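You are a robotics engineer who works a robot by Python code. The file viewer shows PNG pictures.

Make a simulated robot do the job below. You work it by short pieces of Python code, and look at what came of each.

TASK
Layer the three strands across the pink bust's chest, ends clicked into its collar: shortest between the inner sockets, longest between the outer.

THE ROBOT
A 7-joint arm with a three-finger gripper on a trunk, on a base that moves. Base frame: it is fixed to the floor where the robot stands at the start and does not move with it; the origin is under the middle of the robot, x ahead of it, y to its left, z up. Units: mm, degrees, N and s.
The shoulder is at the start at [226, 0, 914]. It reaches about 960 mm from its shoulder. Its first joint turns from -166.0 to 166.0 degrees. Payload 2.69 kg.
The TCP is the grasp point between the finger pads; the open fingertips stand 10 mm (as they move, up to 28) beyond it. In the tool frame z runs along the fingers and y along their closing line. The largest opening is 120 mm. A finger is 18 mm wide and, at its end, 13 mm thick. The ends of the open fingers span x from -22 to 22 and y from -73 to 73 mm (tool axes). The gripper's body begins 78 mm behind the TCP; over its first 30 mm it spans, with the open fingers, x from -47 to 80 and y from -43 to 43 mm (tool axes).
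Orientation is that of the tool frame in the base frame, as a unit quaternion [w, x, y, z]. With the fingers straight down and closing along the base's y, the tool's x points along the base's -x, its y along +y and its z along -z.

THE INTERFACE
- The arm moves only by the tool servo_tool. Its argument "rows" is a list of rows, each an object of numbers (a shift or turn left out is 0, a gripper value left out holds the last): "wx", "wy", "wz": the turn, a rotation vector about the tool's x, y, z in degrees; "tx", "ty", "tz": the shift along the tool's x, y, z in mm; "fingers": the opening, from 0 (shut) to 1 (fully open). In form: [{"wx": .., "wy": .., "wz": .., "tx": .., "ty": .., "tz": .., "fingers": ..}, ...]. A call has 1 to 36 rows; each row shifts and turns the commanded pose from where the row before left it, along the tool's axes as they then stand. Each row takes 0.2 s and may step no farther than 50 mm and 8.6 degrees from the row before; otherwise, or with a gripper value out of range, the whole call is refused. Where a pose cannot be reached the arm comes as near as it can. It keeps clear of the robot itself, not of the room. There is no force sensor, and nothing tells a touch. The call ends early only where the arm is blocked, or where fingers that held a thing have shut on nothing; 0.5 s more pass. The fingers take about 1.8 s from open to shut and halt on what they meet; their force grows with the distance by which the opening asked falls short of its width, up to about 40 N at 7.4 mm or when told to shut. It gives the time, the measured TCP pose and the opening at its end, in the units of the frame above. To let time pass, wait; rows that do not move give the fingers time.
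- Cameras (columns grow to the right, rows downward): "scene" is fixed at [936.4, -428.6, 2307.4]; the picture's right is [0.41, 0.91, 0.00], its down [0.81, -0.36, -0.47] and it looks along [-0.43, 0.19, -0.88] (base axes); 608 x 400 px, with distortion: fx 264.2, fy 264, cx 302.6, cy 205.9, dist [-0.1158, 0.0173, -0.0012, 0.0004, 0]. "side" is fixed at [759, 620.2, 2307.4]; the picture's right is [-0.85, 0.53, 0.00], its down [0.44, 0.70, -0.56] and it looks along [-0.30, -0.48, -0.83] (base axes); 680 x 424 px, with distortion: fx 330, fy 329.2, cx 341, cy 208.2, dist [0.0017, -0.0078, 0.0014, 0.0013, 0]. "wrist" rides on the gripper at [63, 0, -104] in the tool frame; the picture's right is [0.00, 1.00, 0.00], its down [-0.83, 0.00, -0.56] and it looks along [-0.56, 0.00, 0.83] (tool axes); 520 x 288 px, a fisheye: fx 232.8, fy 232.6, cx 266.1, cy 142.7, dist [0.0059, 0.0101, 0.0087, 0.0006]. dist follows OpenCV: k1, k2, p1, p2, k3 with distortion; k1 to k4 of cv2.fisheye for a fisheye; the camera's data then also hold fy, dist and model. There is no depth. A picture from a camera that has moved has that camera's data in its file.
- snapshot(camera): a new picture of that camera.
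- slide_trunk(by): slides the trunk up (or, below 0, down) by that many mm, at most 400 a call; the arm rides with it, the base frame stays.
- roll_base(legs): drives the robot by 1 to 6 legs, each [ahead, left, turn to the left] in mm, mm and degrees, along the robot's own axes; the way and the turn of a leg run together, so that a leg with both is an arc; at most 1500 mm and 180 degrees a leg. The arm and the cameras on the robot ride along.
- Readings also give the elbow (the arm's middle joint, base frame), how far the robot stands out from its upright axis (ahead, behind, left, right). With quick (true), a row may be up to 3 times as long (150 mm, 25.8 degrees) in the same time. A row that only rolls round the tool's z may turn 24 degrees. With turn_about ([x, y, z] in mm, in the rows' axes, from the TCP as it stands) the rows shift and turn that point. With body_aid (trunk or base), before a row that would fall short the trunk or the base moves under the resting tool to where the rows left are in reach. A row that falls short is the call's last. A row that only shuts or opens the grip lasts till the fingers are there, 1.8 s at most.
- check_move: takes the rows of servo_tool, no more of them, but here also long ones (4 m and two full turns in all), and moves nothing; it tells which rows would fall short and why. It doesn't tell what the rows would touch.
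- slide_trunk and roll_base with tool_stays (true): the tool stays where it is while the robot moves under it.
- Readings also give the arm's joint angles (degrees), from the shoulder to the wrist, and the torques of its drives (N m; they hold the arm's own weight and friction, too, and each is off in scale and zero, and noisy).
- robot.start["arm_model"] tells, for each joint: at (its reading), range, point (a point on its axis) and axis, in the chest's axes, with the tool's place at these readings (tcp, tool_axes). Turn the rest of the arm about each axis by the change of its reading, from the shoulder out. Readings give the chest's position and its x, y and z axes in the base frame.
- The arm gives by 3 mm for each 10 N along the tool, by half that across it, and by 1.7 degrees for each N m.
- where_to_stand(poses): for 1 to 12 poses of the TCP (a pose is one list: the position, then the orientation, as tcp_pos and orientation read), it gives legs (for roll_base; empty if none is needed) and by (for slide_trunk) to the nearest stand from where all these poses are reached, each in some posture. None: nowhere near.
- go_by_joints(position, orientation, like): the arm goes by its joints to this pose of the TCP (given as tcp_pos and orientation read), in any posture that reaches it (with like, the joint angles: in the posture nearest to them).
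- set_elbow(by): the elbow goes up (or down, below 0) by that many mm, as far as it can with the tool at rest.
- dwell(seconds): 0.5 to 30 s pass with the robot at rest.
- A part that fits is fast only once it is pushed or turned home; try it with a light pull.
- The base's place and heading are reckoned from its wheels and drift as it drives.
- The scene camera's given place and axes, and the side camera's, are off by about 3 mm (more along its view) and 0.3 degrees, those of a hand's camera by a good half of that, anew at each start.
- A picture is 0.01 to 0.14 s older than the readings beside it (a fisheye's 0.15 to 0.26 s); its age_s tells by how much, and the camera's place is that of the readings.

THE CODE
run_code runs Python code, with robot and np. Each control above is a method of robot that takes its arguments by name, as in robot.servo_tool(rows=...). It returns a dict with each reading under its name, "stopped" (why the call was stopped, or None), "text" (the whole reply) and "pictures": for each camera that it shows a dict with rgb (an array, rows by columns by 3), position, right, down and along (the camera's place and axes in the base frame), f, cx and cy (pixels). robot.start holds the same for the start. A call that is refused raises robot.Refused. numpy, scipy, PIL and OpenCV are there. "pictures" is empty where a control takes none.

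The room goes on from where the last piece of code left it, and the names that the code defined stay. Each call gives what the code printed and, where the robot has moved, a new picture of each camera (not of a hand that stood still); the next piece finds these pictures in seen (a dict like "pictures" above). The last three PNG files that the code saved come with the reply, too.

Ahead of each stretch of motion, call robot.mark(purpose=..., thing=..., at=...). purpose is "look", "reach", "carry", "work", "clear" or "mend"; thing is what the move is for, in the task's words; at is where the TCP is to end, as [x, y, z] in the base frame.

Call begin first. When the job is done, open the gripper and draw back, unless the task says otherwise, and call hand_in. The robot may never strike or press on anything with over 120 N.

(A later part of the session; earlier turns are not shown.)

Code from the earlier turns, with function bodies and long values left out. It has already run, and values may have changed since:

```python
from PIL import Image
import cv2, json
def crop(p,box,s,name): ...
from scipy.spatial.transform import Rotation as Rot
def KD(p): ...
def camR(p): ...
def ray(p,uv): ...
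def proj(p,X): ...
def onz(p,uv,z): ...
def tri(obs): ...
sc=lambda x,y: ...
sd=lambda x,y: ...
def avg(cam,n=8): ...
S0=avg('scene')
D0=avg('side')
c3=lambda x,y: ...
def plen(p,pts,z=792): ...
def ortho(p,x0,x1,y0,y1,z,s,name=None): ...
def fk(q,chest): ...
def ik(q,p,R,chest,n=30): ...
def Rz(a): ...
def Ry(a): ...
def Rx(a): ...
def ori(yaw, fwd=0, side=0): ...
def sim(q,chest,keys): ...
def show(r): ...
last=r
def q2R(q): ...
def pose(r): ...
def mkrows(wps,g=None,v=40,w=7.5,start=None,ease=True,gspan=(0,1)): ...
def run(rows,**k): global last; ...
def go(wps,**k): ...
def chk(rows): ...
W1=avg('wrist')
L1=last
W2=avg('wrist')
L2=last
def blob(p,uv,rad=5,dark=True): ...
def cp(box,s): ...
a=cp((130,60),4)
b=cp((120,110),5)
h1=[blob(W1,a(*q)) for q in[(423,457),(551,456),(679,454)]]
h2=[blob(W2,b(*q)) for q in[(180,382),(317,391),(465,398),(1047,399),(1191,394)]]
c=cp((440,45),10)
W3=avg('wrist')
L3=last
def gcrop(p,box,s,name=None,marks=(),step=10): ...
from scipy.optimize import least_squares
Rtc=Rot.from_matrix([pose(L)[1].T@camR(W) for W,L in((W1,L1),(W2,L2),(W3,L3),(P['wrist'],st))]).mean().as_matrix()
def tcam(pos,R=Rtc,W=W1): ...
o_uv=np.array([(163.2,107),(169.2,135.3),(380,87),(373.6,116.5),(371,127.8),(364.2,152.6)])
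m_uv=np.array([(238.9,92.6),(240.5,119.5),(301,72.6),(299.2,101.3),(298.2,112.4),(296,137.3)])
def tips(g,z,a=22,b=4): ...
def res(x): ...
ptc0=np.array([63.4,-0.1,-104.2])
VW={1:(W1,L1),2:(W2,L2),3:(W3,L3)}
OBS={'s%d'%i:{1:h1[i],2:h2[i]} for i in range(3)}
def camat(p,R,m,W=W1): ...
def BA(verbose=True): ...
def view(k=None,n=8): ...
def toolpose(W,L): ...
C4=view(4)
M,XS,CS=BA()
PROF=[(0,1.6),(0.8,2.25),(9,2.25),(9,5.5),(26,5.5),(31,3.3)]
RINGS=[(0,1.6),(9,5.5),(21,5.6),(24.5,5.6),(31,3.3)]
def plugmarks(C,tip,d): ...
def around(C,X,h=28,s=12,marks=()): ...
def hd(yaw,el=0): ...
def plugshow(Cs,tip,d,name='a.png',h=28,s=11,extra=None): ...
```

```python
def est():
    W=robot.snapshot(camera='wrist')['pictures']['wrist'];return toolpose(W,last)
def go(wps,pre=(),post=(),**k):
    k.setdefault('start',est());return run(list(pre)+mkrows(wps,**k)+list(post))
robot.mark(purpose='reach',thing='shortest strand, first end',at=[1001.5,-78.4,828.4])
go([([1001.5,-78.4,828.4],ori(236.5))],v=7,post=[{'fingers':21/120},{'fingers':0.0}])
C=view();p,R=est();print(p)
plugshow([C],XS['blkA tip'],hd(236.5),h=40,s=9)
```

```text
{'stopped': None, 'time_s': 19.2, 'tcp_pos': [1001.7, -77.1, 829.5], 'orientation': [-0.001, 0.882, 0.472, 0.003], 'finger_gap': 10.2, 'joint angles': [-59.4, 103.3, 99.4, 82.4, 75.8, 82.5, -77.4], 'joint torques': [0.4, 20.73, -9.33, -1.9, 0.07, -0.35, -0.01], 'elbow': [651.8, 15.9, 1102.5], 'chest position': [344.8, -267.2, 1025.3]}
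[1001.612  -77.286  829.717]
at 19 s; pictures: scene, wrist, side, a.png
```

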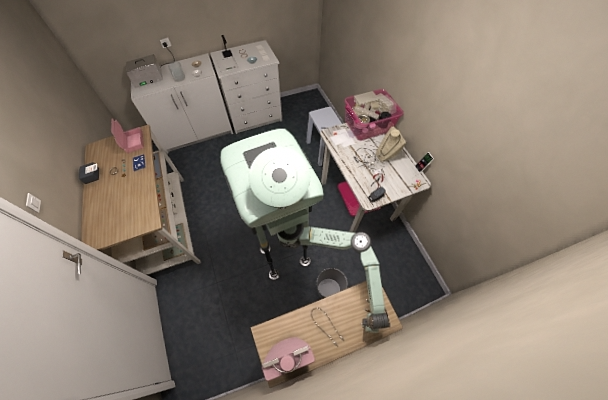

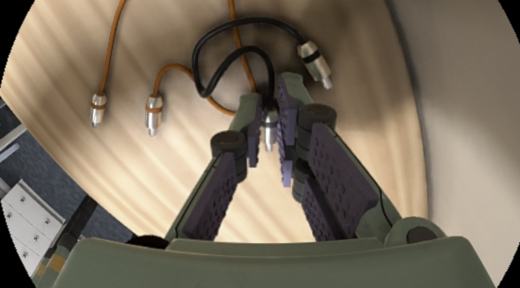

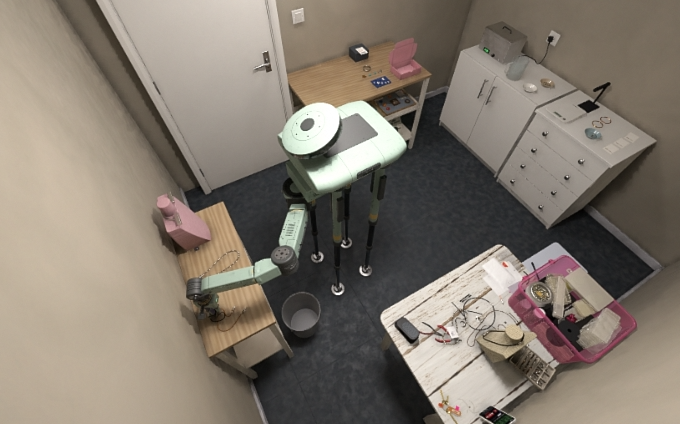

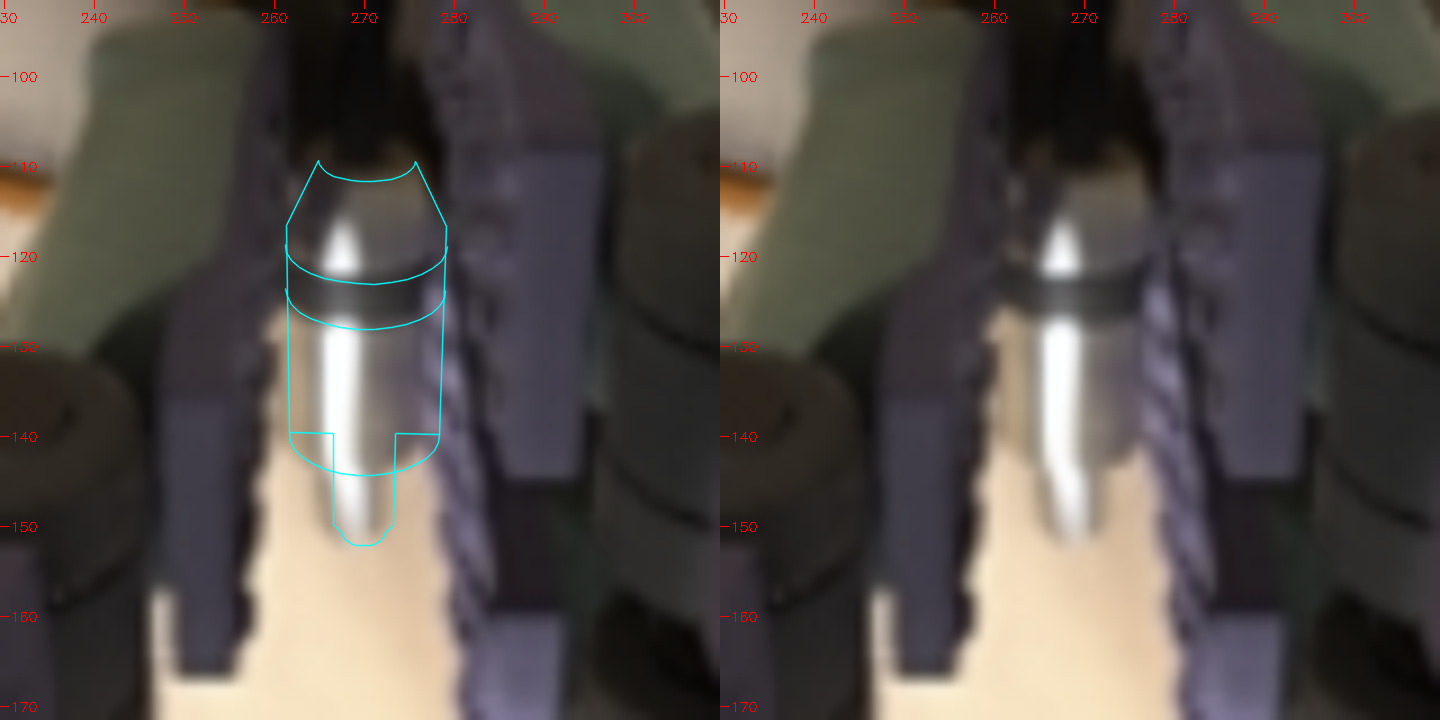

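```python
Cg=C;pg,Rg=p,R;print(Rg.T@(XS['blkA tip']-pg))
robot.mark(purpose='carry',thing='shortest strand',at=[965,-70,1010])
go([([997,-72,870],ori(234)),([965,-70,1010],ori(195))],v=22)
C=view();T=camat(np.zeros(3),np.eye(3),M,C)
plugshow([T],[-31.6,-0.7,26.2],hd(180),h=40,s=9)
```

```text
[-32.265   0.65   26.261]
{'stopped': None, 'time_s': 21.7, 'tcp_pos': [964.2, -69.3, 1008.1], 'orientation': [0.0, 0.991, 0.131, -0.002], 'finger_gap': 10.2, 'joint angles': [-63.9, 113.7, 84.4, 79.7, 67.4, 99.3, -33.8], 'joint torques': [-0.48, 20.88, -9.39, -3.41, 0.16, -0.05, -0.08], 'elbow': [620.8, 12.7, 1171.1], 'chest position': [345.0, -267.2, 1025.3]}
at 22 s; pictures: scene, wrist, side, a.png
```

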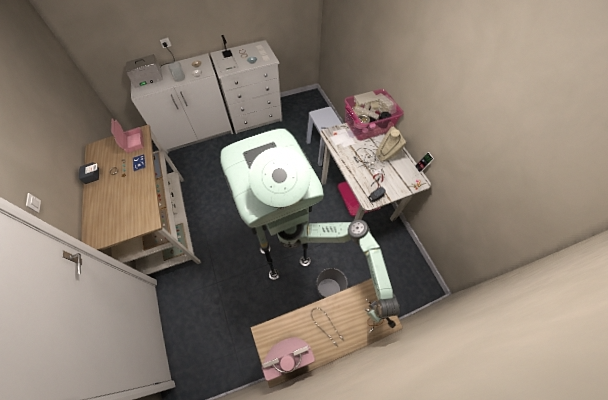

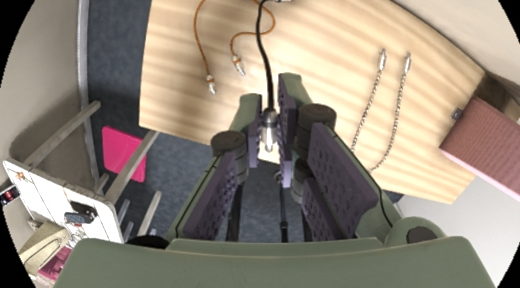

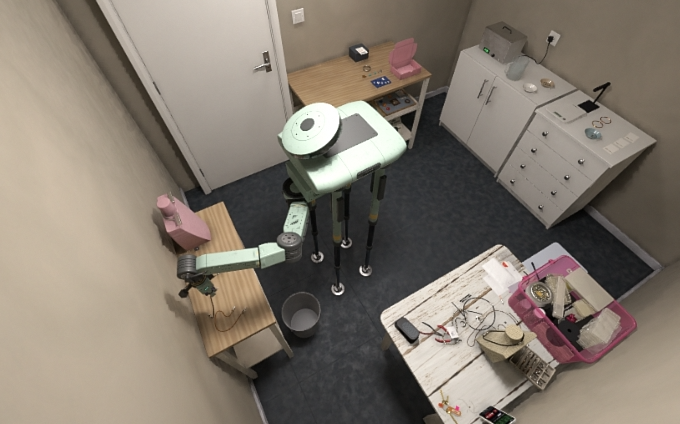

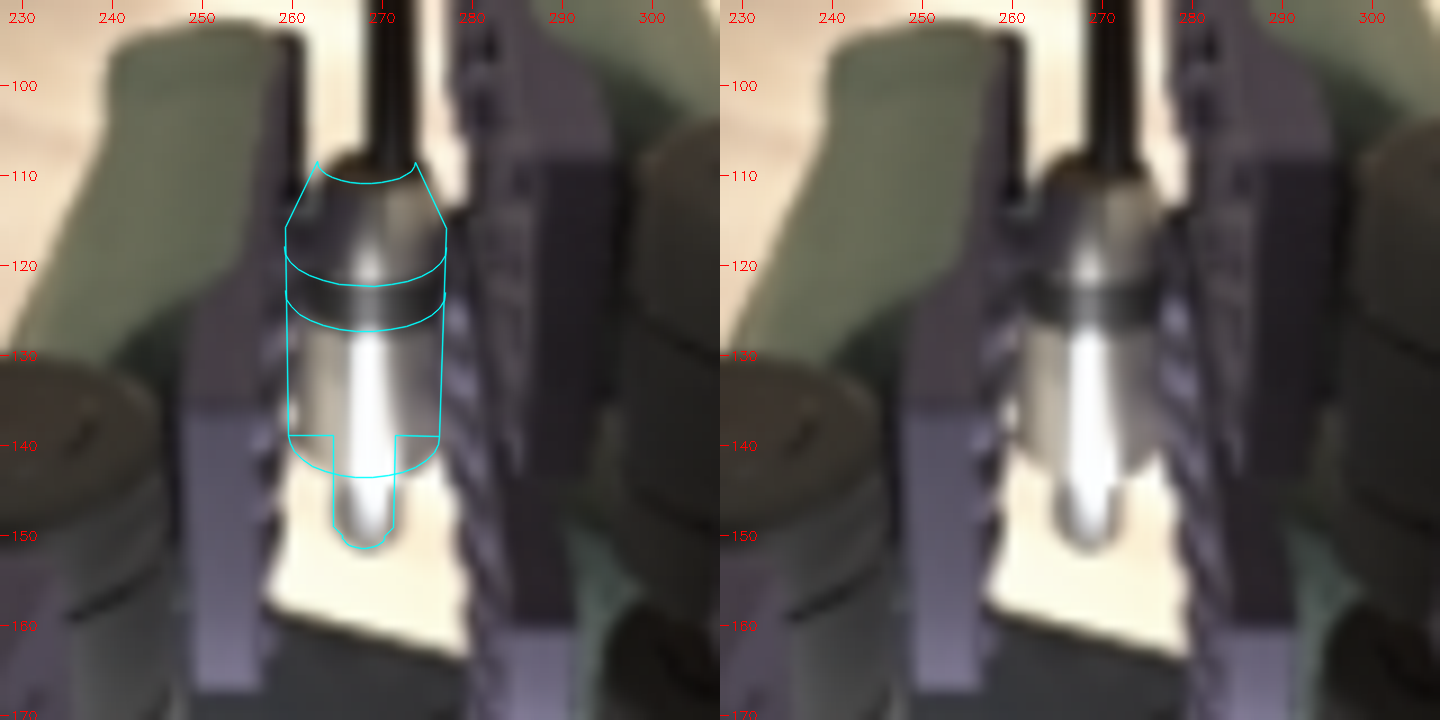

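```python
for i in range(5): print(onz(CS[2],h2[i],1057.15))
print('chest front',onz(S0,cp((255,330),14)(330,168),795),onz(CS[2],(268,38),798.2))
print('chest top edge',tri([(CS[1],a(343,441)),(CS[2],b(146,350))]))
print('side corner',onz(D0,cp((148,186),14)(878,757),790), tri([(D0,cp((148,186),14)(435,590)),(S0,cp((255,330),14)(772,240))]))
# plane sweep of chest texture between views 1 and 2
def hp(im): g=im.astype(np.float32).mean(2);return cv2.GaussianBlur(g,(0,0),.7)-cv2.GaussianBlur(g,(0,0),3)
G1,G2=hp(W1['rgb']),hp(W2['rgb'])
def samp(G,uv): return cv2.remap(G,uv[:,0].astype(np.float32).reshape(-1,1),uv[:,1].astype(np.float32).reshape(-1,1),cv2.INTER_LINEAR).ravel()
for z in(1015,980,940,900):
  for y in(-560,-520):
    best=[]
    yy,zz=np.meshgrid(np.arange(-20,20,.7),np.arange(-18,18,.7))
    for x in np.arange(840,960,.5):
        X=np.c_[x+zz.ravel()*.4+yy.ravel()*.05,y+yy.ravel(),z+zz.ravel()]
        best.append((np.corrcoef(samp(G1,proj(CS[1],X)),samp(G2,proj(CS[2],X)))[0,1],x))
    print(z,y,max(best))
```

```text
[ 946.491 -602.828 1057.15 ]
[ 947.89  -579.173 1057.15 ]
[ 949.183 -555.358 1057.15 ]
[ 954.123 -468.002 1057.15 ]
[ 955.465 -444.07  1057.15 ]
chest front [ 881.863 -544.757  795.   ] [ 883.494 -509.118  798.2  ]
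chest top edge (array([ 949.246, -616.991, 1049.741]), [array([ 3.3, -3.1]), array([-3.3,  2.3])])
side corner [ 897.863 -451.955  790.   ] (array([ 970.09 , -407.473, 1043.105]), [array([ 0.9, -0.6]), array([0.6, 0.9])])
1015 -560 (np.float64(0.6405384402047718), np.float64(942.5))
1015 -520 (np.float64(0.7230038478679248), np.float64(942.5))
980 -560 (np.float64(0.6653832512648051), np.float64(932.0))
980 -520 (np.float64(0.6899270377566072), np.float64(932.5))
numpy/lib/_function_base_impl.py:3065: RuntimeWarning: invalid value encountered in divide
  c /= stddev[:, None]
numpy/lib/_function_base_impl.py:3066: RuntimeWarning: invalid value encountered in divide
  c /= stddev[None, :]
940 -560 (np.float64(nan), np.float64(840.0))
940 -520 (np.float64(nan), np.float64(840.0))
900 -560 (np.float64(nan), np.float64(840.0))
900 -520 (np.float64(nan), np.float64(840.0))
at 22 s; pictures: none, as the robot has not moved
```

```python
YAW=-3.25;NV=hd(YAW);LV=hd(YAW+90);ZV=np.array([0,0,1.])
SOCK=np.array([[946.48,-602.83,1057.15],[947.85,-579.15,1057.15],[949.19,-555.36,1057.15],[954.12,-468.0,1057.15],[955.47,-444.1,1057.15],[956.8,-420.3,1057.15]])
tipT=np.array([-31.9,-0.5,26.1])
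def tcp_for(i,back,R,tipT): return SOCK[i]-back*NV-R@tipT
Ri=ori(YAW);tgt=tcp_for(2,9,Ri,tipT)
rows=mkrows([([925,-130,1085],ori(155)),([850,-330,1095],ori(85)),([845,-500,1090],ori(25)),(tgt-25*NV,Ri),(tgt,Ri)],w=8.2,start=est());chk(rows)
robot.mark(purpose='carry',thing='shortest strand to the right inner socket',at=tgt.tolist())
run(rows)
C=view(5);p,R=est();print(tgt,p)
def holemarks(C,X):
    a_=np.linspace(0,2*np.pi,30);return [proj(C,X+3*(np.outer(np.cos(a_),LV)+np.outer(np.sin(a_),ZV)))]
plugshow([C],p+R@tipT,R@hd(180),h=40,s=9,extra=lambda C:holemarks(C,SOCK[2])+holemarks(C,SOCK[1]))
```

```text
26 every row is in reach
{'stopped': None, 'time_s': 28.3, 'tcp_pos': [908.0, -553.7, 1083.7], 'orientation': [0.001, 0.03, 1.0, -0.001], 'finger_gap': 10.2, 'joint angles': [-8.2, 111.7, 71.0, 73.2, 73.2, 113.1, 111.3], 'joint torques': [-0.47, 21.42, -8.78, -1.85, 0.11, -0.09, -0.08], 'elbow': [775.3, -253.2, 1168.6], 'chest position': [344.2, -266.5, 1024.0]}
[ 908.384 -552.542 1083.25 ] [ 908.388 -553.873 1084.264]
at 28 s; pictures: scene, wrist, side, a.png
```

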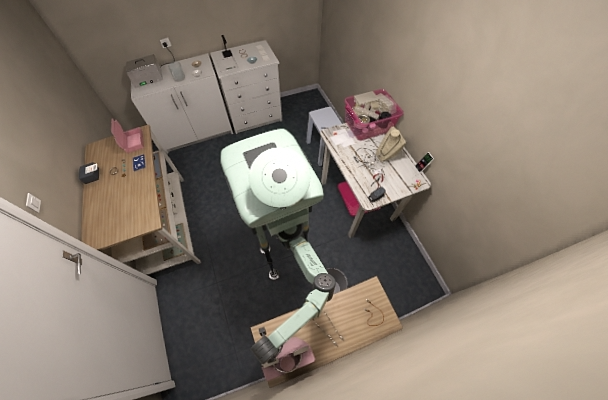

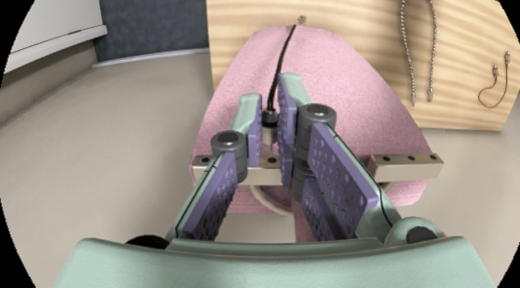

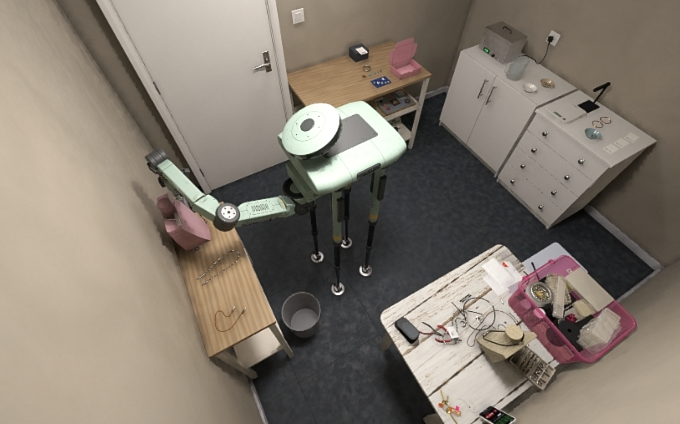

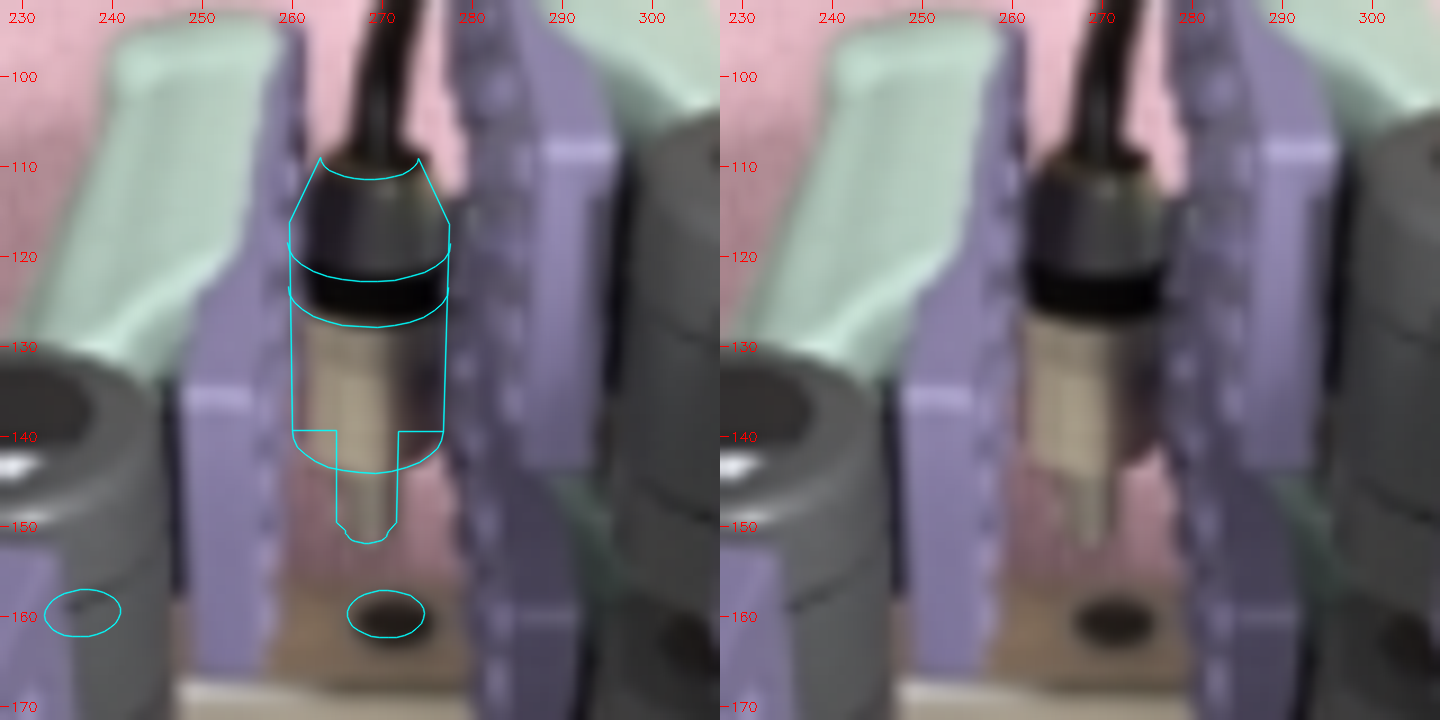

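```python
OBS['s3']={2:h2[3]};OBS['s4']={2:h2[4]};del OBS['s3']
h5={i:blob(C,proj(C,SOCK[i])+[1,.7],rad=5.5 if i<3 else 4.5) for i in(0,2,4,5)}
for i,u in h5.items(): print(i,u,u-proj(C,SOCK[i]))
for i in(0,2,4):OBS['s%d'%i][5]=h5[i]
M_,XS,CS=BA()
print(onz(CS[5],h5[5],XS['s4'][2]),onz(CS[2],h2[3],XS['s4'][2]))
gcrop(C,(180,130,450,200),5,'a.png',[u for u in h5.values()])
gcrop(C,(240,0,350,110),8,'b.png')
```

```text
0 [205.024 160.481] [0.699 1.233]
2 [271.541 160.831] [1.163 1.125]
4 [410.183 158.28 ] [1.085 0.615]
5 [432.191 157.649] [1.24 0.68]
mount [  60.43    -1.827 -101.714    0.107   -0.199    0.171   27.723    9.863] cost 14.038154393798239 121
[[-0.117  0.377 -0.148  0.006  0.004  0.009]
 [ 0.491  0.046  0.54  -0.01  -0.037 -0.014]
 [-0.362  0.061 -0.12  -0.     0.012 -0.   ]
 [ 0.208 -0.038  0.039 -0.001 -0.003  0.003]
 [-0.22  -0.446 -0.311  0.003  0.008 -0.012]]
s0 [ 947.278 -602.891 1056.995] [array([ 0. , -0.1]), array([-0.1,  0.1]), array([ 0.1, -0. ])]
s1 [ 948.554 -579.017 1056.992] [array([-0.,  0.]), array([ 0., -0.])]
s2 [ 949.899 -555.111 1056.974] [array([0.1, 0. ]), array([0.1, 0. ]), array([-0.1, -0. ])]
blkA tip [ 984.444 -104.344  803.468] [array([-0.3,  0.3]), array([-0.2, -0.1]), array([0.1, 0.1])]
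blkA back [1001.956  -78.752  804.574] [array([-0.,  0.]), array([-0.,  0.])]
blkB tip [1038.19   -85.076  802.994] [array([ 0.2, -0.1]), array([-0.1,  0.2]), array([ 0.1, -0.2])]
blkB band [1037.237  -62.056  807.115] [array([-0.3,  0.6]), array([-0.2,  0. ])]
brB tip [922.395 -48.029 804.555] [array([ 0.1, -0.1]), array([ 0., -0.])]
brB back [947.448 -29.064 804.986] [array([ 0.2, -0.1]), array([ 0.1, -0. ])]
brA tip [885.384 -14.43  805.827] [array([-0.2,  0.1]), array([-0.1,  0. ])]
brA back [913.206  -1.259 805.668] [array([ 0.3, -0.1]), array([ 0.1, -0. ])]
blkA bandtop [997.223 -85.126 809.502] [array([-0., -0.]), array([0., 0.])]
s4 [ 955.257 -443.947 1057.725] [array([-0., -0.]), array([0., 0.])]
[ 956.701 -419.889 1057.725] [ 953.956 -467.785 1057.725]
at 28 s; pictures: a.png, b.png
```

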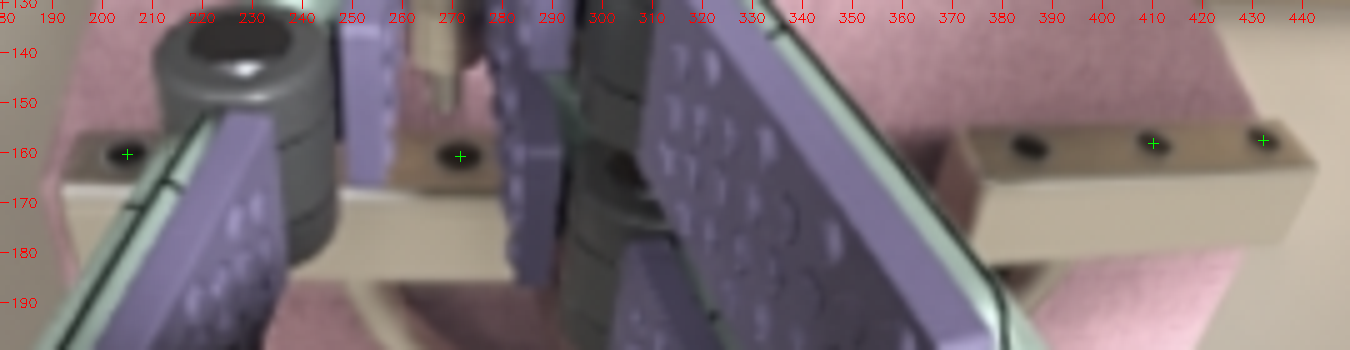

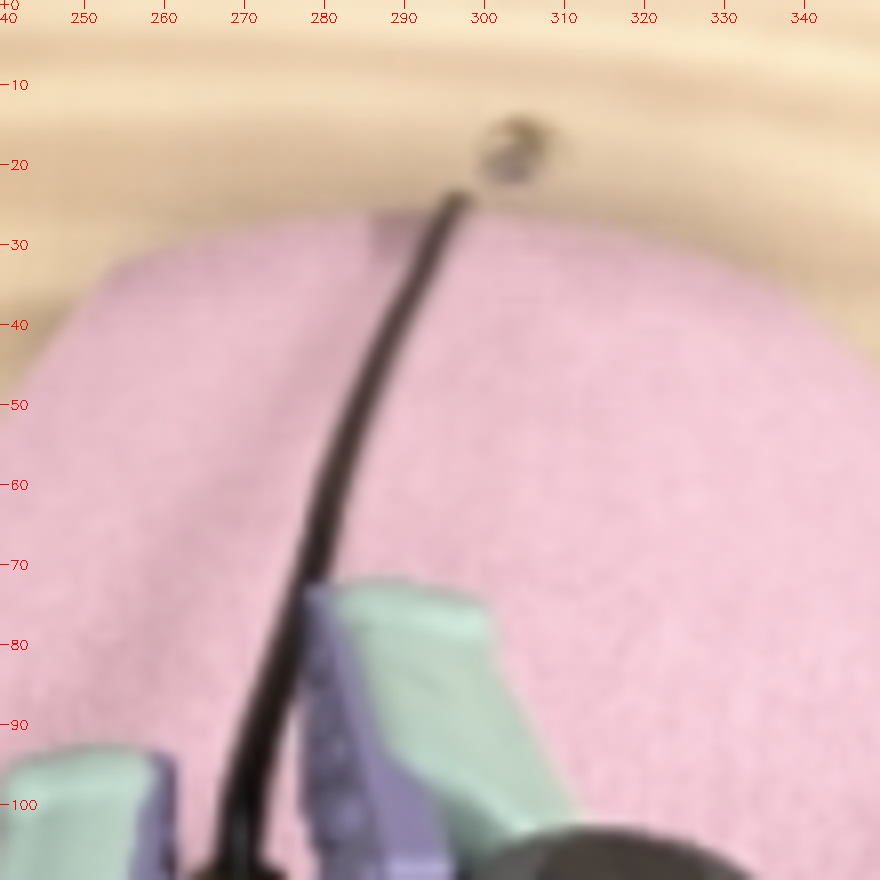

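```python
M=M_;YAW=-3.0;NV=hd(YAW);LV=hd(YAW+90)
SOCK=np.array([952.0,-511.4,1057.15])+np.outer([-91.6,-67.7,-43.8,43.8,67.7,91.6],LV)
def loc(ids,n=6,verbose=True):
    C=view(n=n);p,R=est();hs={i:blob(C,proj(C,SOCK[i]),rad=5.2) for i in ids}
    def res(d):
        Cc=camat(p+d,R,M,C);return np.r_[np.concatenate([(proj(Cc,SOCK[i])-u)/.25 for i,u in hs.items()]),d/.6]
    s=least_squares(res,np.zeros(3),loss='soft_l1')
    if verbose: print('loc d',s.x,'res px',(s.fun[:-3]*.25).round(1))
    return camat(p+s.x,R,M,C),p+s.x,R
def rel(i,p,R): d=p+R@tipT-SOCK[i];return np.array([d@NV,d@LV,d[2]])
C,p,R=loc([0,2,3,4,5]);print(rel(2,p,R))
Ri=ori(YAW);tgt=tcp_for(2,1,Ri,tipT)
robot.mark(purpose='carry',thing='shortest strand to the right inner socket',at=tgt.tolist())
go([(tcp_for(2,5,Ri,tipT),Ri),(tgt,Ri)],start=(p,R),v=4)
C,p,R=loc([0,3,4,5]);print(rel(2,p,R))
def insshow(i,name='a.png'): plugshow([C],p+R@tipT,R@dirT,name,h=36,s=10,extra=lambda C:holemarks(C,SOCK[i]))
dirT=hd(180);insshow(2)
```

```text
loc d [ 0.336 -0.572 -0.11 ] res px [-0.   0.3  0.   0.2  0.  -0.  -0.  -0.2 -0.1 -0.2]
[-9.004 -2.265  1.025]
{'stopped': None, 'time_s': 32.1, 'tcp_pos': [916.5, -552.0, 1081.3], 'orientation': [0.0, 0.025, 1.0, 0.005], 'finger_gap': 10.2, 'joint angles': [-7.5, 111.7, 72.0, 71.2, 73.9, 113.5, 112.4], 'joint torques': [-0.27, 21.77, -8.64, -1.76, -0.03, -0.03, -0.04], 'elbow': [777.2, -257.3, 1166.1], 'chest position': [344.1, -266.5, 1024.0]}
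loc d [ 0.347 -0.702  0.67 ] res px [-0.1  0.1  0.   0.   0.1 -0.  -0.1 -0.1]
[-0.575  0.418 -1.301]
at 32 s; pictures: scene, wrist, side, a.png
```

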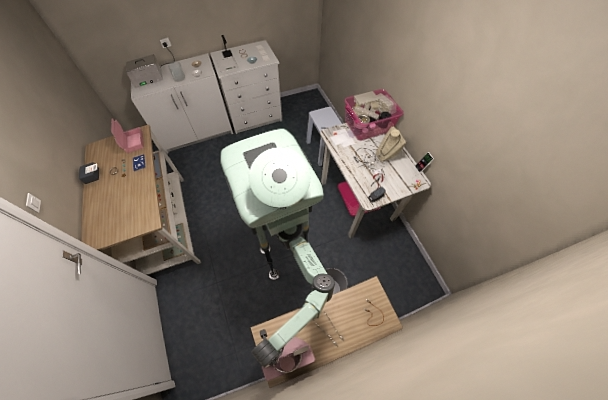

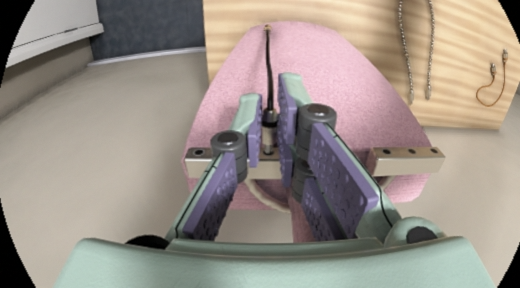

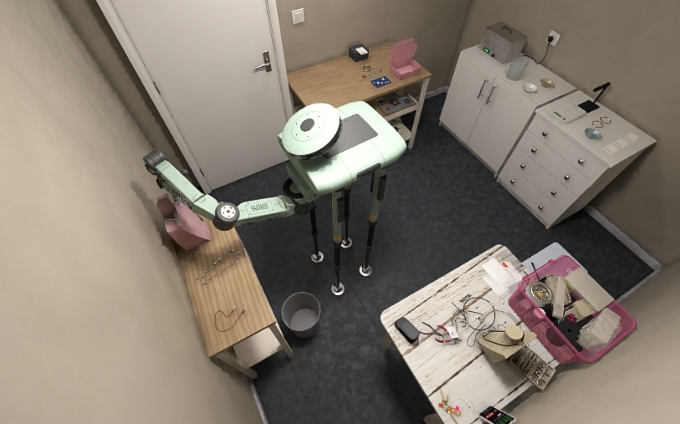

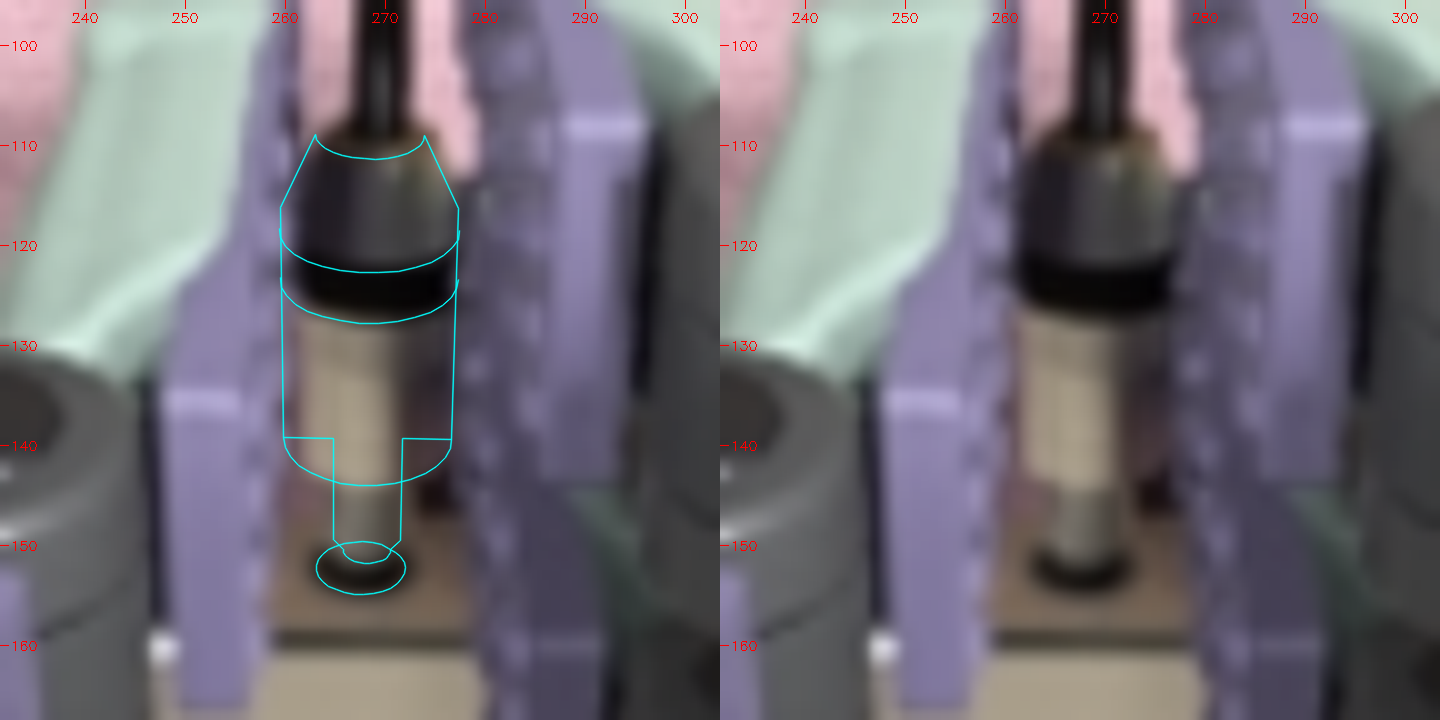

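```python
def drow(d,R=None,**k):
    R=pose(last)[1] if R is None else R
    t=R.T@(d[0]*NV+d[1]*LV+d[2]*ZV);return dict(tx=float(t[0]),ty=float(t[1]),tz=float(t[2]),**k)
robot.mark(purpose='work',thing='shortest strand into the right inner socket',at=tcp_for(2,-9,Ri,tipT).tolist())
run([drow([0,-.3,1.2]),drow([1.5,0,0]),drow([2,0,0]),drow([2,0,0])])
C,p,R=loc([0,3,4,5]);print(rel(2,p,R));insshow(2)
```

```text
{'stopped': None, 'time_s': 33.2, 'tcp_pos': [920.8, -552.6, 1082.8], 'orientation': [-0.003, 0.025, 1.0, 0.004], 'finger_gap': 10.2, 'joint angles': [-6.9, 111.8, 72.3, 69.8, 74.1, 113.8, 113.3], 'joint torques': [-0.26, 21.76, -8.32, -2.65, 0.83, -0.58, 0.06], 'elbow': [774.2, -260.6, 1165.9], 'chest position': [343.8, -266.4, 1024.1]}
loc d [-0.573 -0.057 -0.365] res px [-0.   0.1  0.  -0.   0.1 -0.  -0.1 -0.2]
[ 2.422  0.255 -0.814]
at 33 s; pictures: scene, wrist, side, a.png
```

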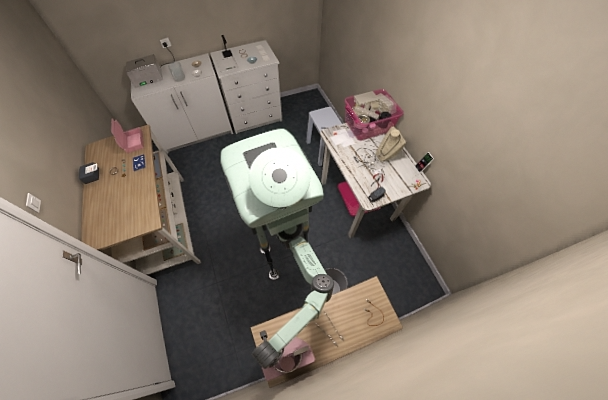

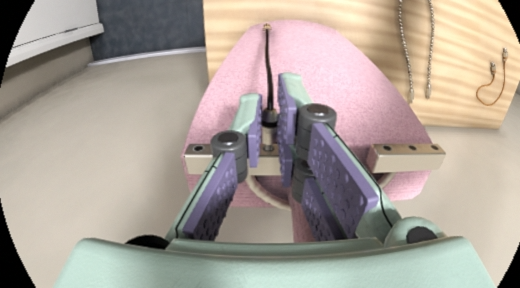

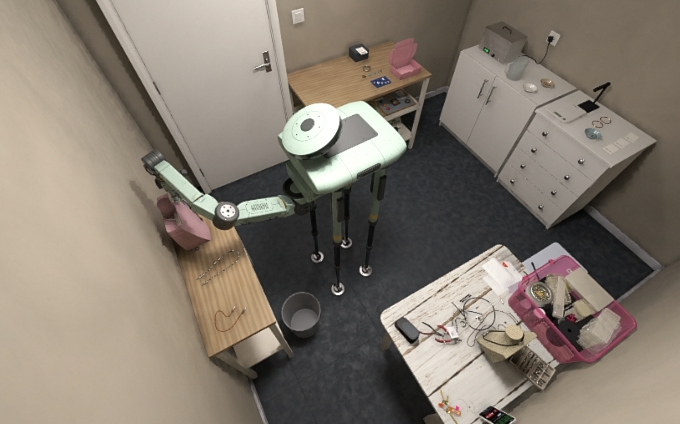

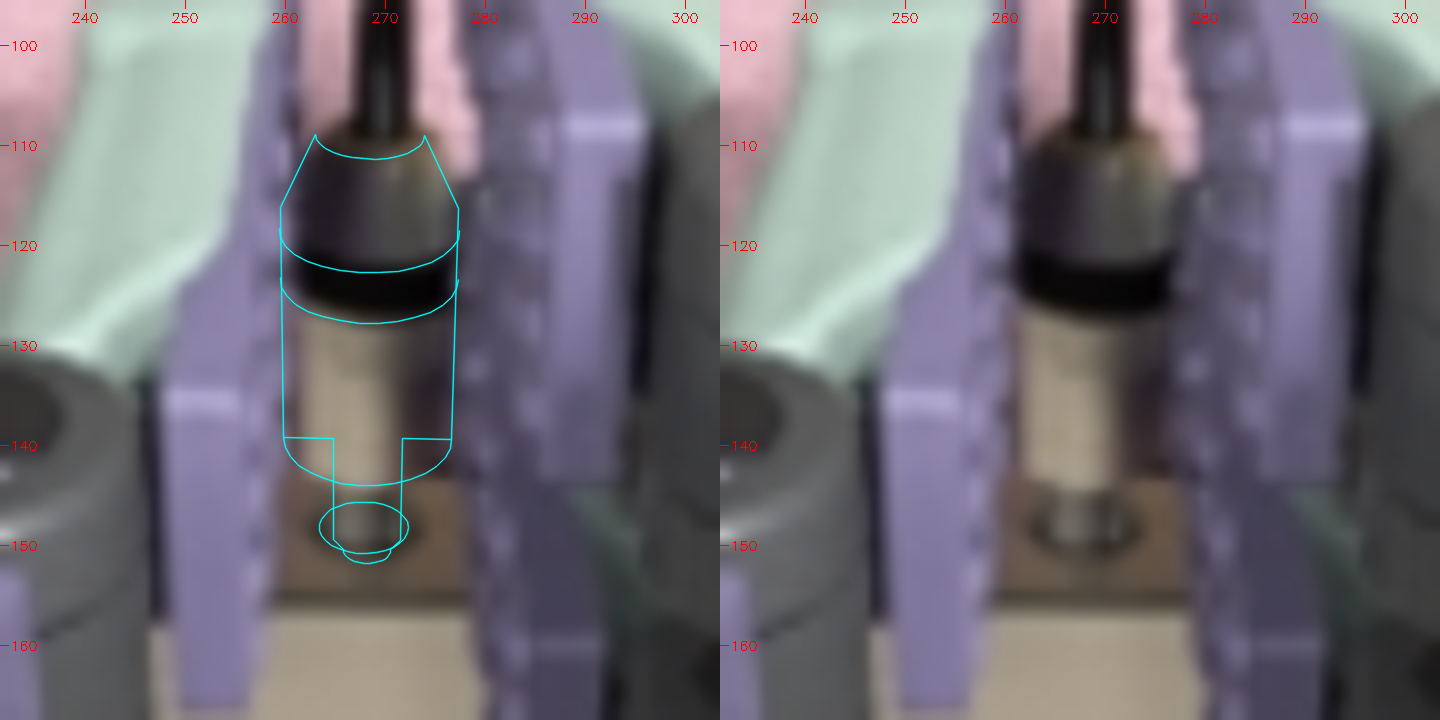

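```python
tau0=np.array([-0.35,21.7,-8.7,-1.8,0.03,-0.05,-0.05])
def force(tau0=None):
    tau0=globals()['tau0'] if tau0 is None else tau0
    pc,Rc,ps,ax=fk(np.array(last['joint angles']),np.array(last['chest position']));X=pc+Rc@(tipT-6*dirT)
    J=np.cross(ax,X-ps)/1000;sg=np.array([.6,1.2,.6,.35,.12,.12,.08])
    F=np.linalg.lstsq(J/sg[:,None],(np.array(last['joint torques'])-tau0)/sg,rcond=None)[0]
    return np.array([F@NV,F@LV,F[2]]).round(1)
print(force())
run([drow([2,0,.3]),drow([2,0,0]),drow([2,0,0])])
C,p,R=loc([0,3,4,5]);print(rel(2,p,R),force());insshow(2)
```

```text
[ 3.8 -0.8  0.1]
{'stopped': None, 'time_s': 34.1, 'tcp_pos': [926.5, -552.1, 1083.0], 'orientation': [-0.004, 0.027, 1.0, 0.004], 'finger_gap': 10.2, 'joint angles': [-6.6, 111.7, 72.5, 68.6, 74.3, 113.9, 114.4], 'joint torques': [-2.83, 22.08, -7.68, -3.4, 1.73, -0.25, -0.06], 'elbow': [777.9, -261.2, 1166.4], 'chest position': [343.8, -266.7, 1024.1]}
loc d [-1.647 -0.266  0.4  ] res px [-0.1 -0.  -0.   0.   0.1  0.   0.  -0. ]
[ 6.051  0.298 -0.58 ] [6.6 2.  0.3]
at 34 s; pictures: scene, wrist, side, a.png
```

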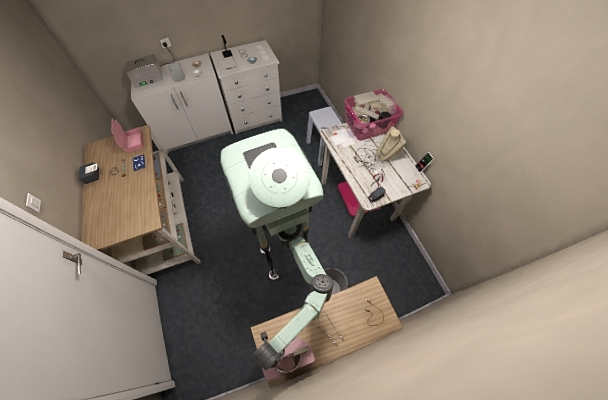

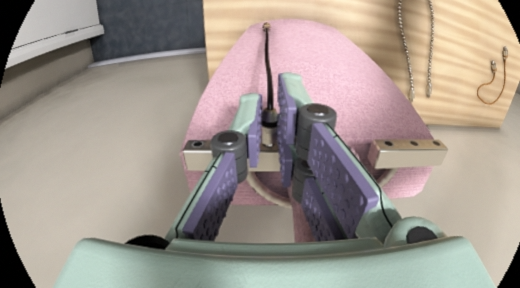

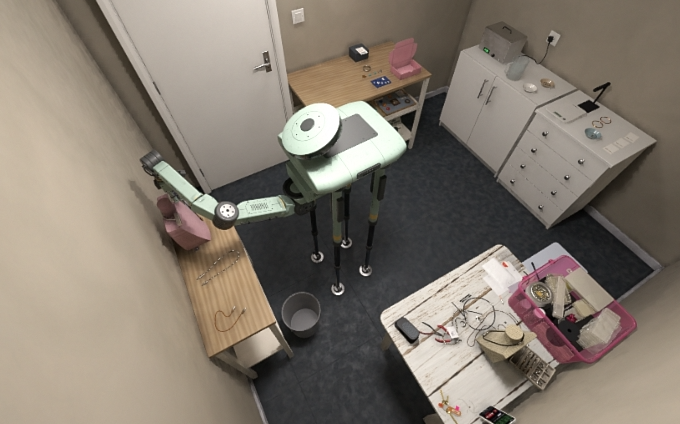

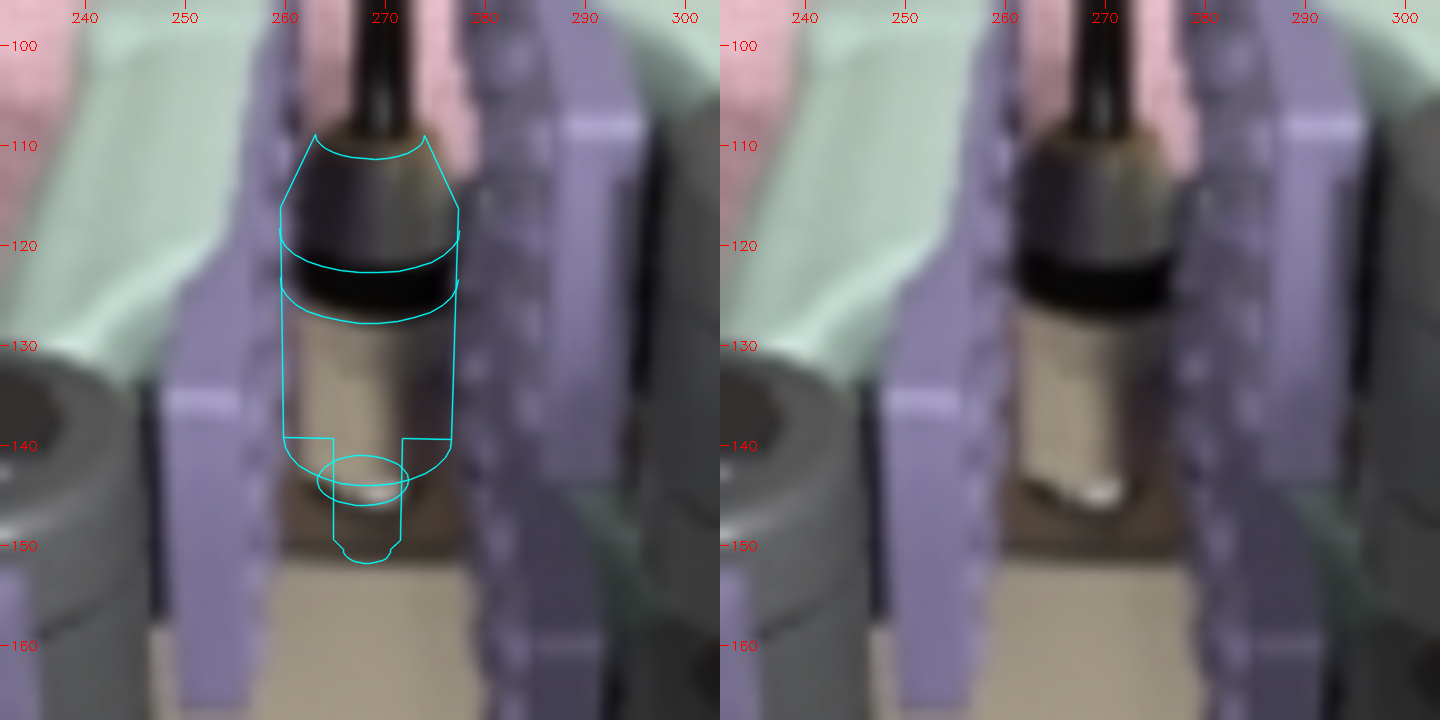

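```python
def loc(ids,n=6,verbose=True,sig=(.6,.6,.6),d0=(0,0,0)):
    C=view(n=n);p,R=est();p=p+np.array(d0);C=camat(p,R,M,C);hs={i:blob(C,proj(C,SOCK[i]),rad=5.2) for i in ids}
    def res(d):
        Cc=camat(p+d,R,M,C);return np.r_[np.concatenate([(proj(Cc,SOCK[i])-u)/.25 for i,u in hs.items()]),d/np.array(sig)]
    s=least_squares(res,np.zeros(3),loss='soft_l1')
    if verbose: print('loc d',s.x+d0,'res px',(s.fun[:-3]*.25).round(1))
    return camat(p+s.x,R,M,C),p+s.x,R
run([drow([2,0,0]),drow([2,0,0]),drow([2,0,0]),drow([1,0,0])])
C,p,R=loc([0,3,4,5],sig=(1.5,.6,.6),d0=(-.2*force()[0],0,0));print(rel(2,p,R),force());insshow(2)
```

```text
{'stopped': None, 'time_s': 35.1, 'tcp_pos': [928.0, -553.0, 1082.2], 'orientation': [-0.012, 0.028, 1.0, 0.005], 'finger_gap': 10.2, 'joint angles': [-5.6, 111.7, 73.0, 66.5, 74.2, 114.6, 115.6], 'joint torques': [-4.71, 22.69, -7.09, -7.17, 4.95, -2.92, 0.1], 'elbow': [774.6, -266.0, 1166.8], 'chest position': [342.6, -266.6, 1023.3]}
loc d [ 0.174 -0.27   1.274] res px [-0.1  0.1  0.   0.1  0.1  0.  -0.1 -0.1]
[ 9.466  0.    -0.641] [23.1 -1.4  2.7]
at 35 s; pictures: scene, wrist, side, a.png
```

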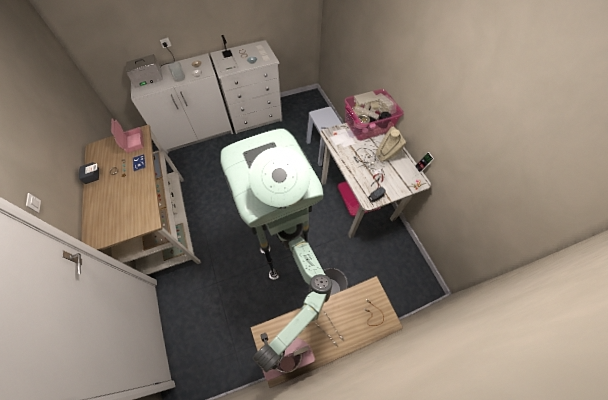

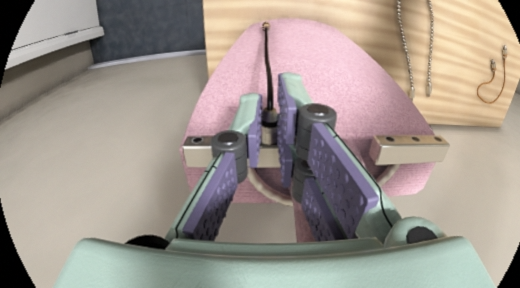

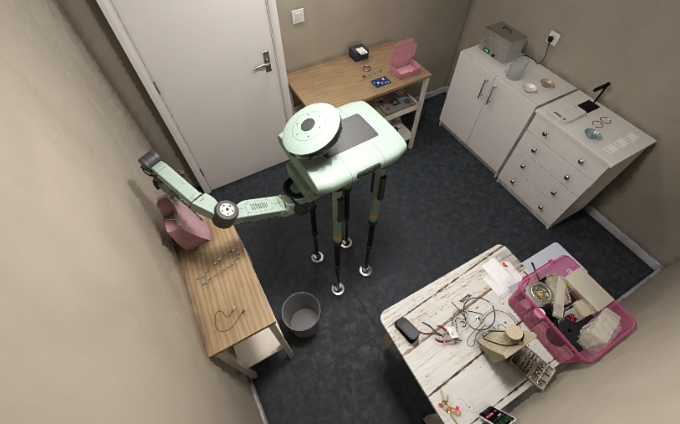

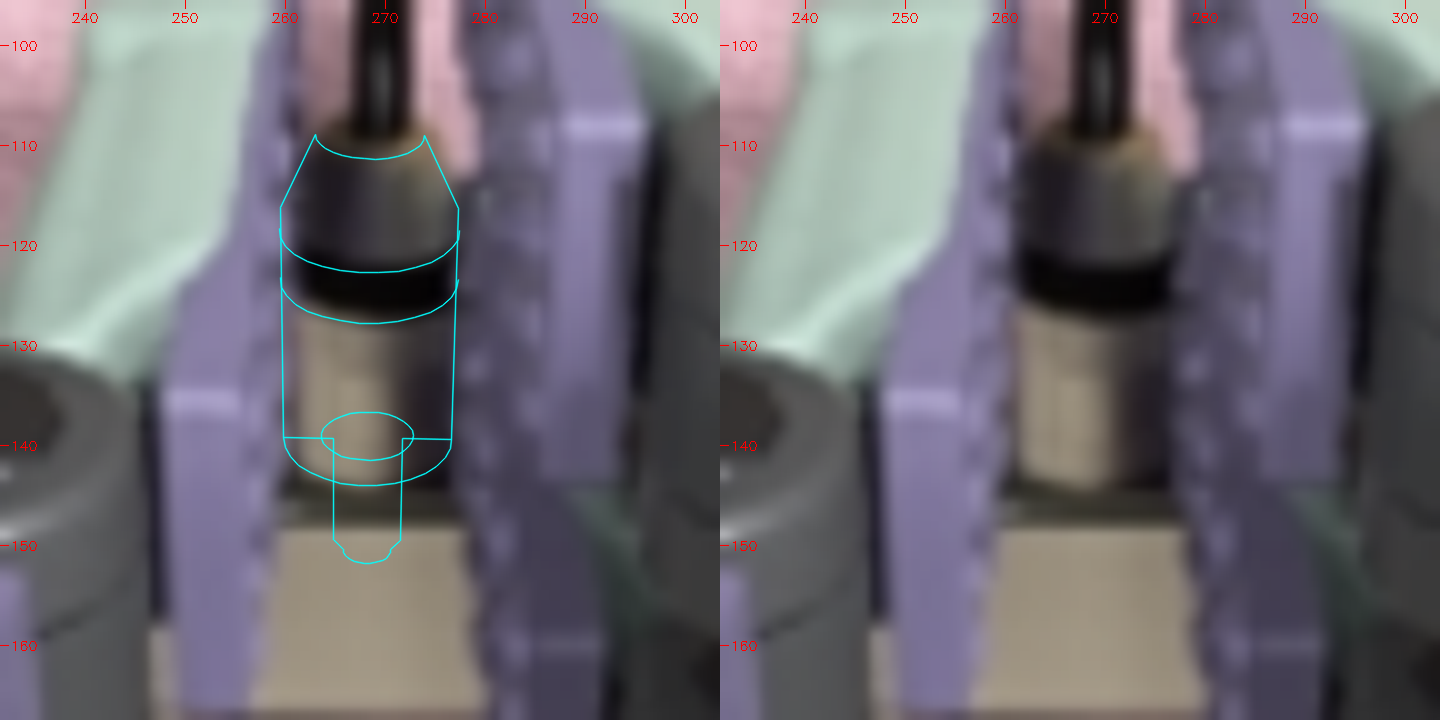

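```python
robot.mark(purpose='work',thing='shortest strand, light pull on first end',at=tcp_for(2,-7,Ri,tipT).tolist())
run([drow([-4,0,0]),drow([-4,0,0]),drow([-2,0,0]),drow([-1.4,0,0])])
C,p,R=loc([0,3,4,5],sig=(1.,.6,.6));print(rel(2,p,R),force());insshow(2)
```

```text
{'stopped': None, 'time_s': 36.2, 'tcp_pos': [925.9, -553.6, 1080.9], 'orientation': [0.004, 0.026, 1.0, 0.001], 'finger_gap': 10.2, 'joint angles': [-7.0, 111.8, 72.3, 69.6, 74.7, 113.2, 114.0], 'joint torques': [0.46, 21.84, -8.26, -0.66, -0.95, 1.54, -0.13], 'elbow': [776.5, -258.3, 1168.7], 'chest position': [345.8, -267.7, 1021.7]}
loc d [0.619 0.032 1.057] res px [-0.   0.   0.1  0.   0.   0.  -0.1 -0. ]
[ 9.39  -0.047 -0.446] [-6.4  3.5 -1. ]
at 36 s; pictures: scene, wrist, side, a.png
```

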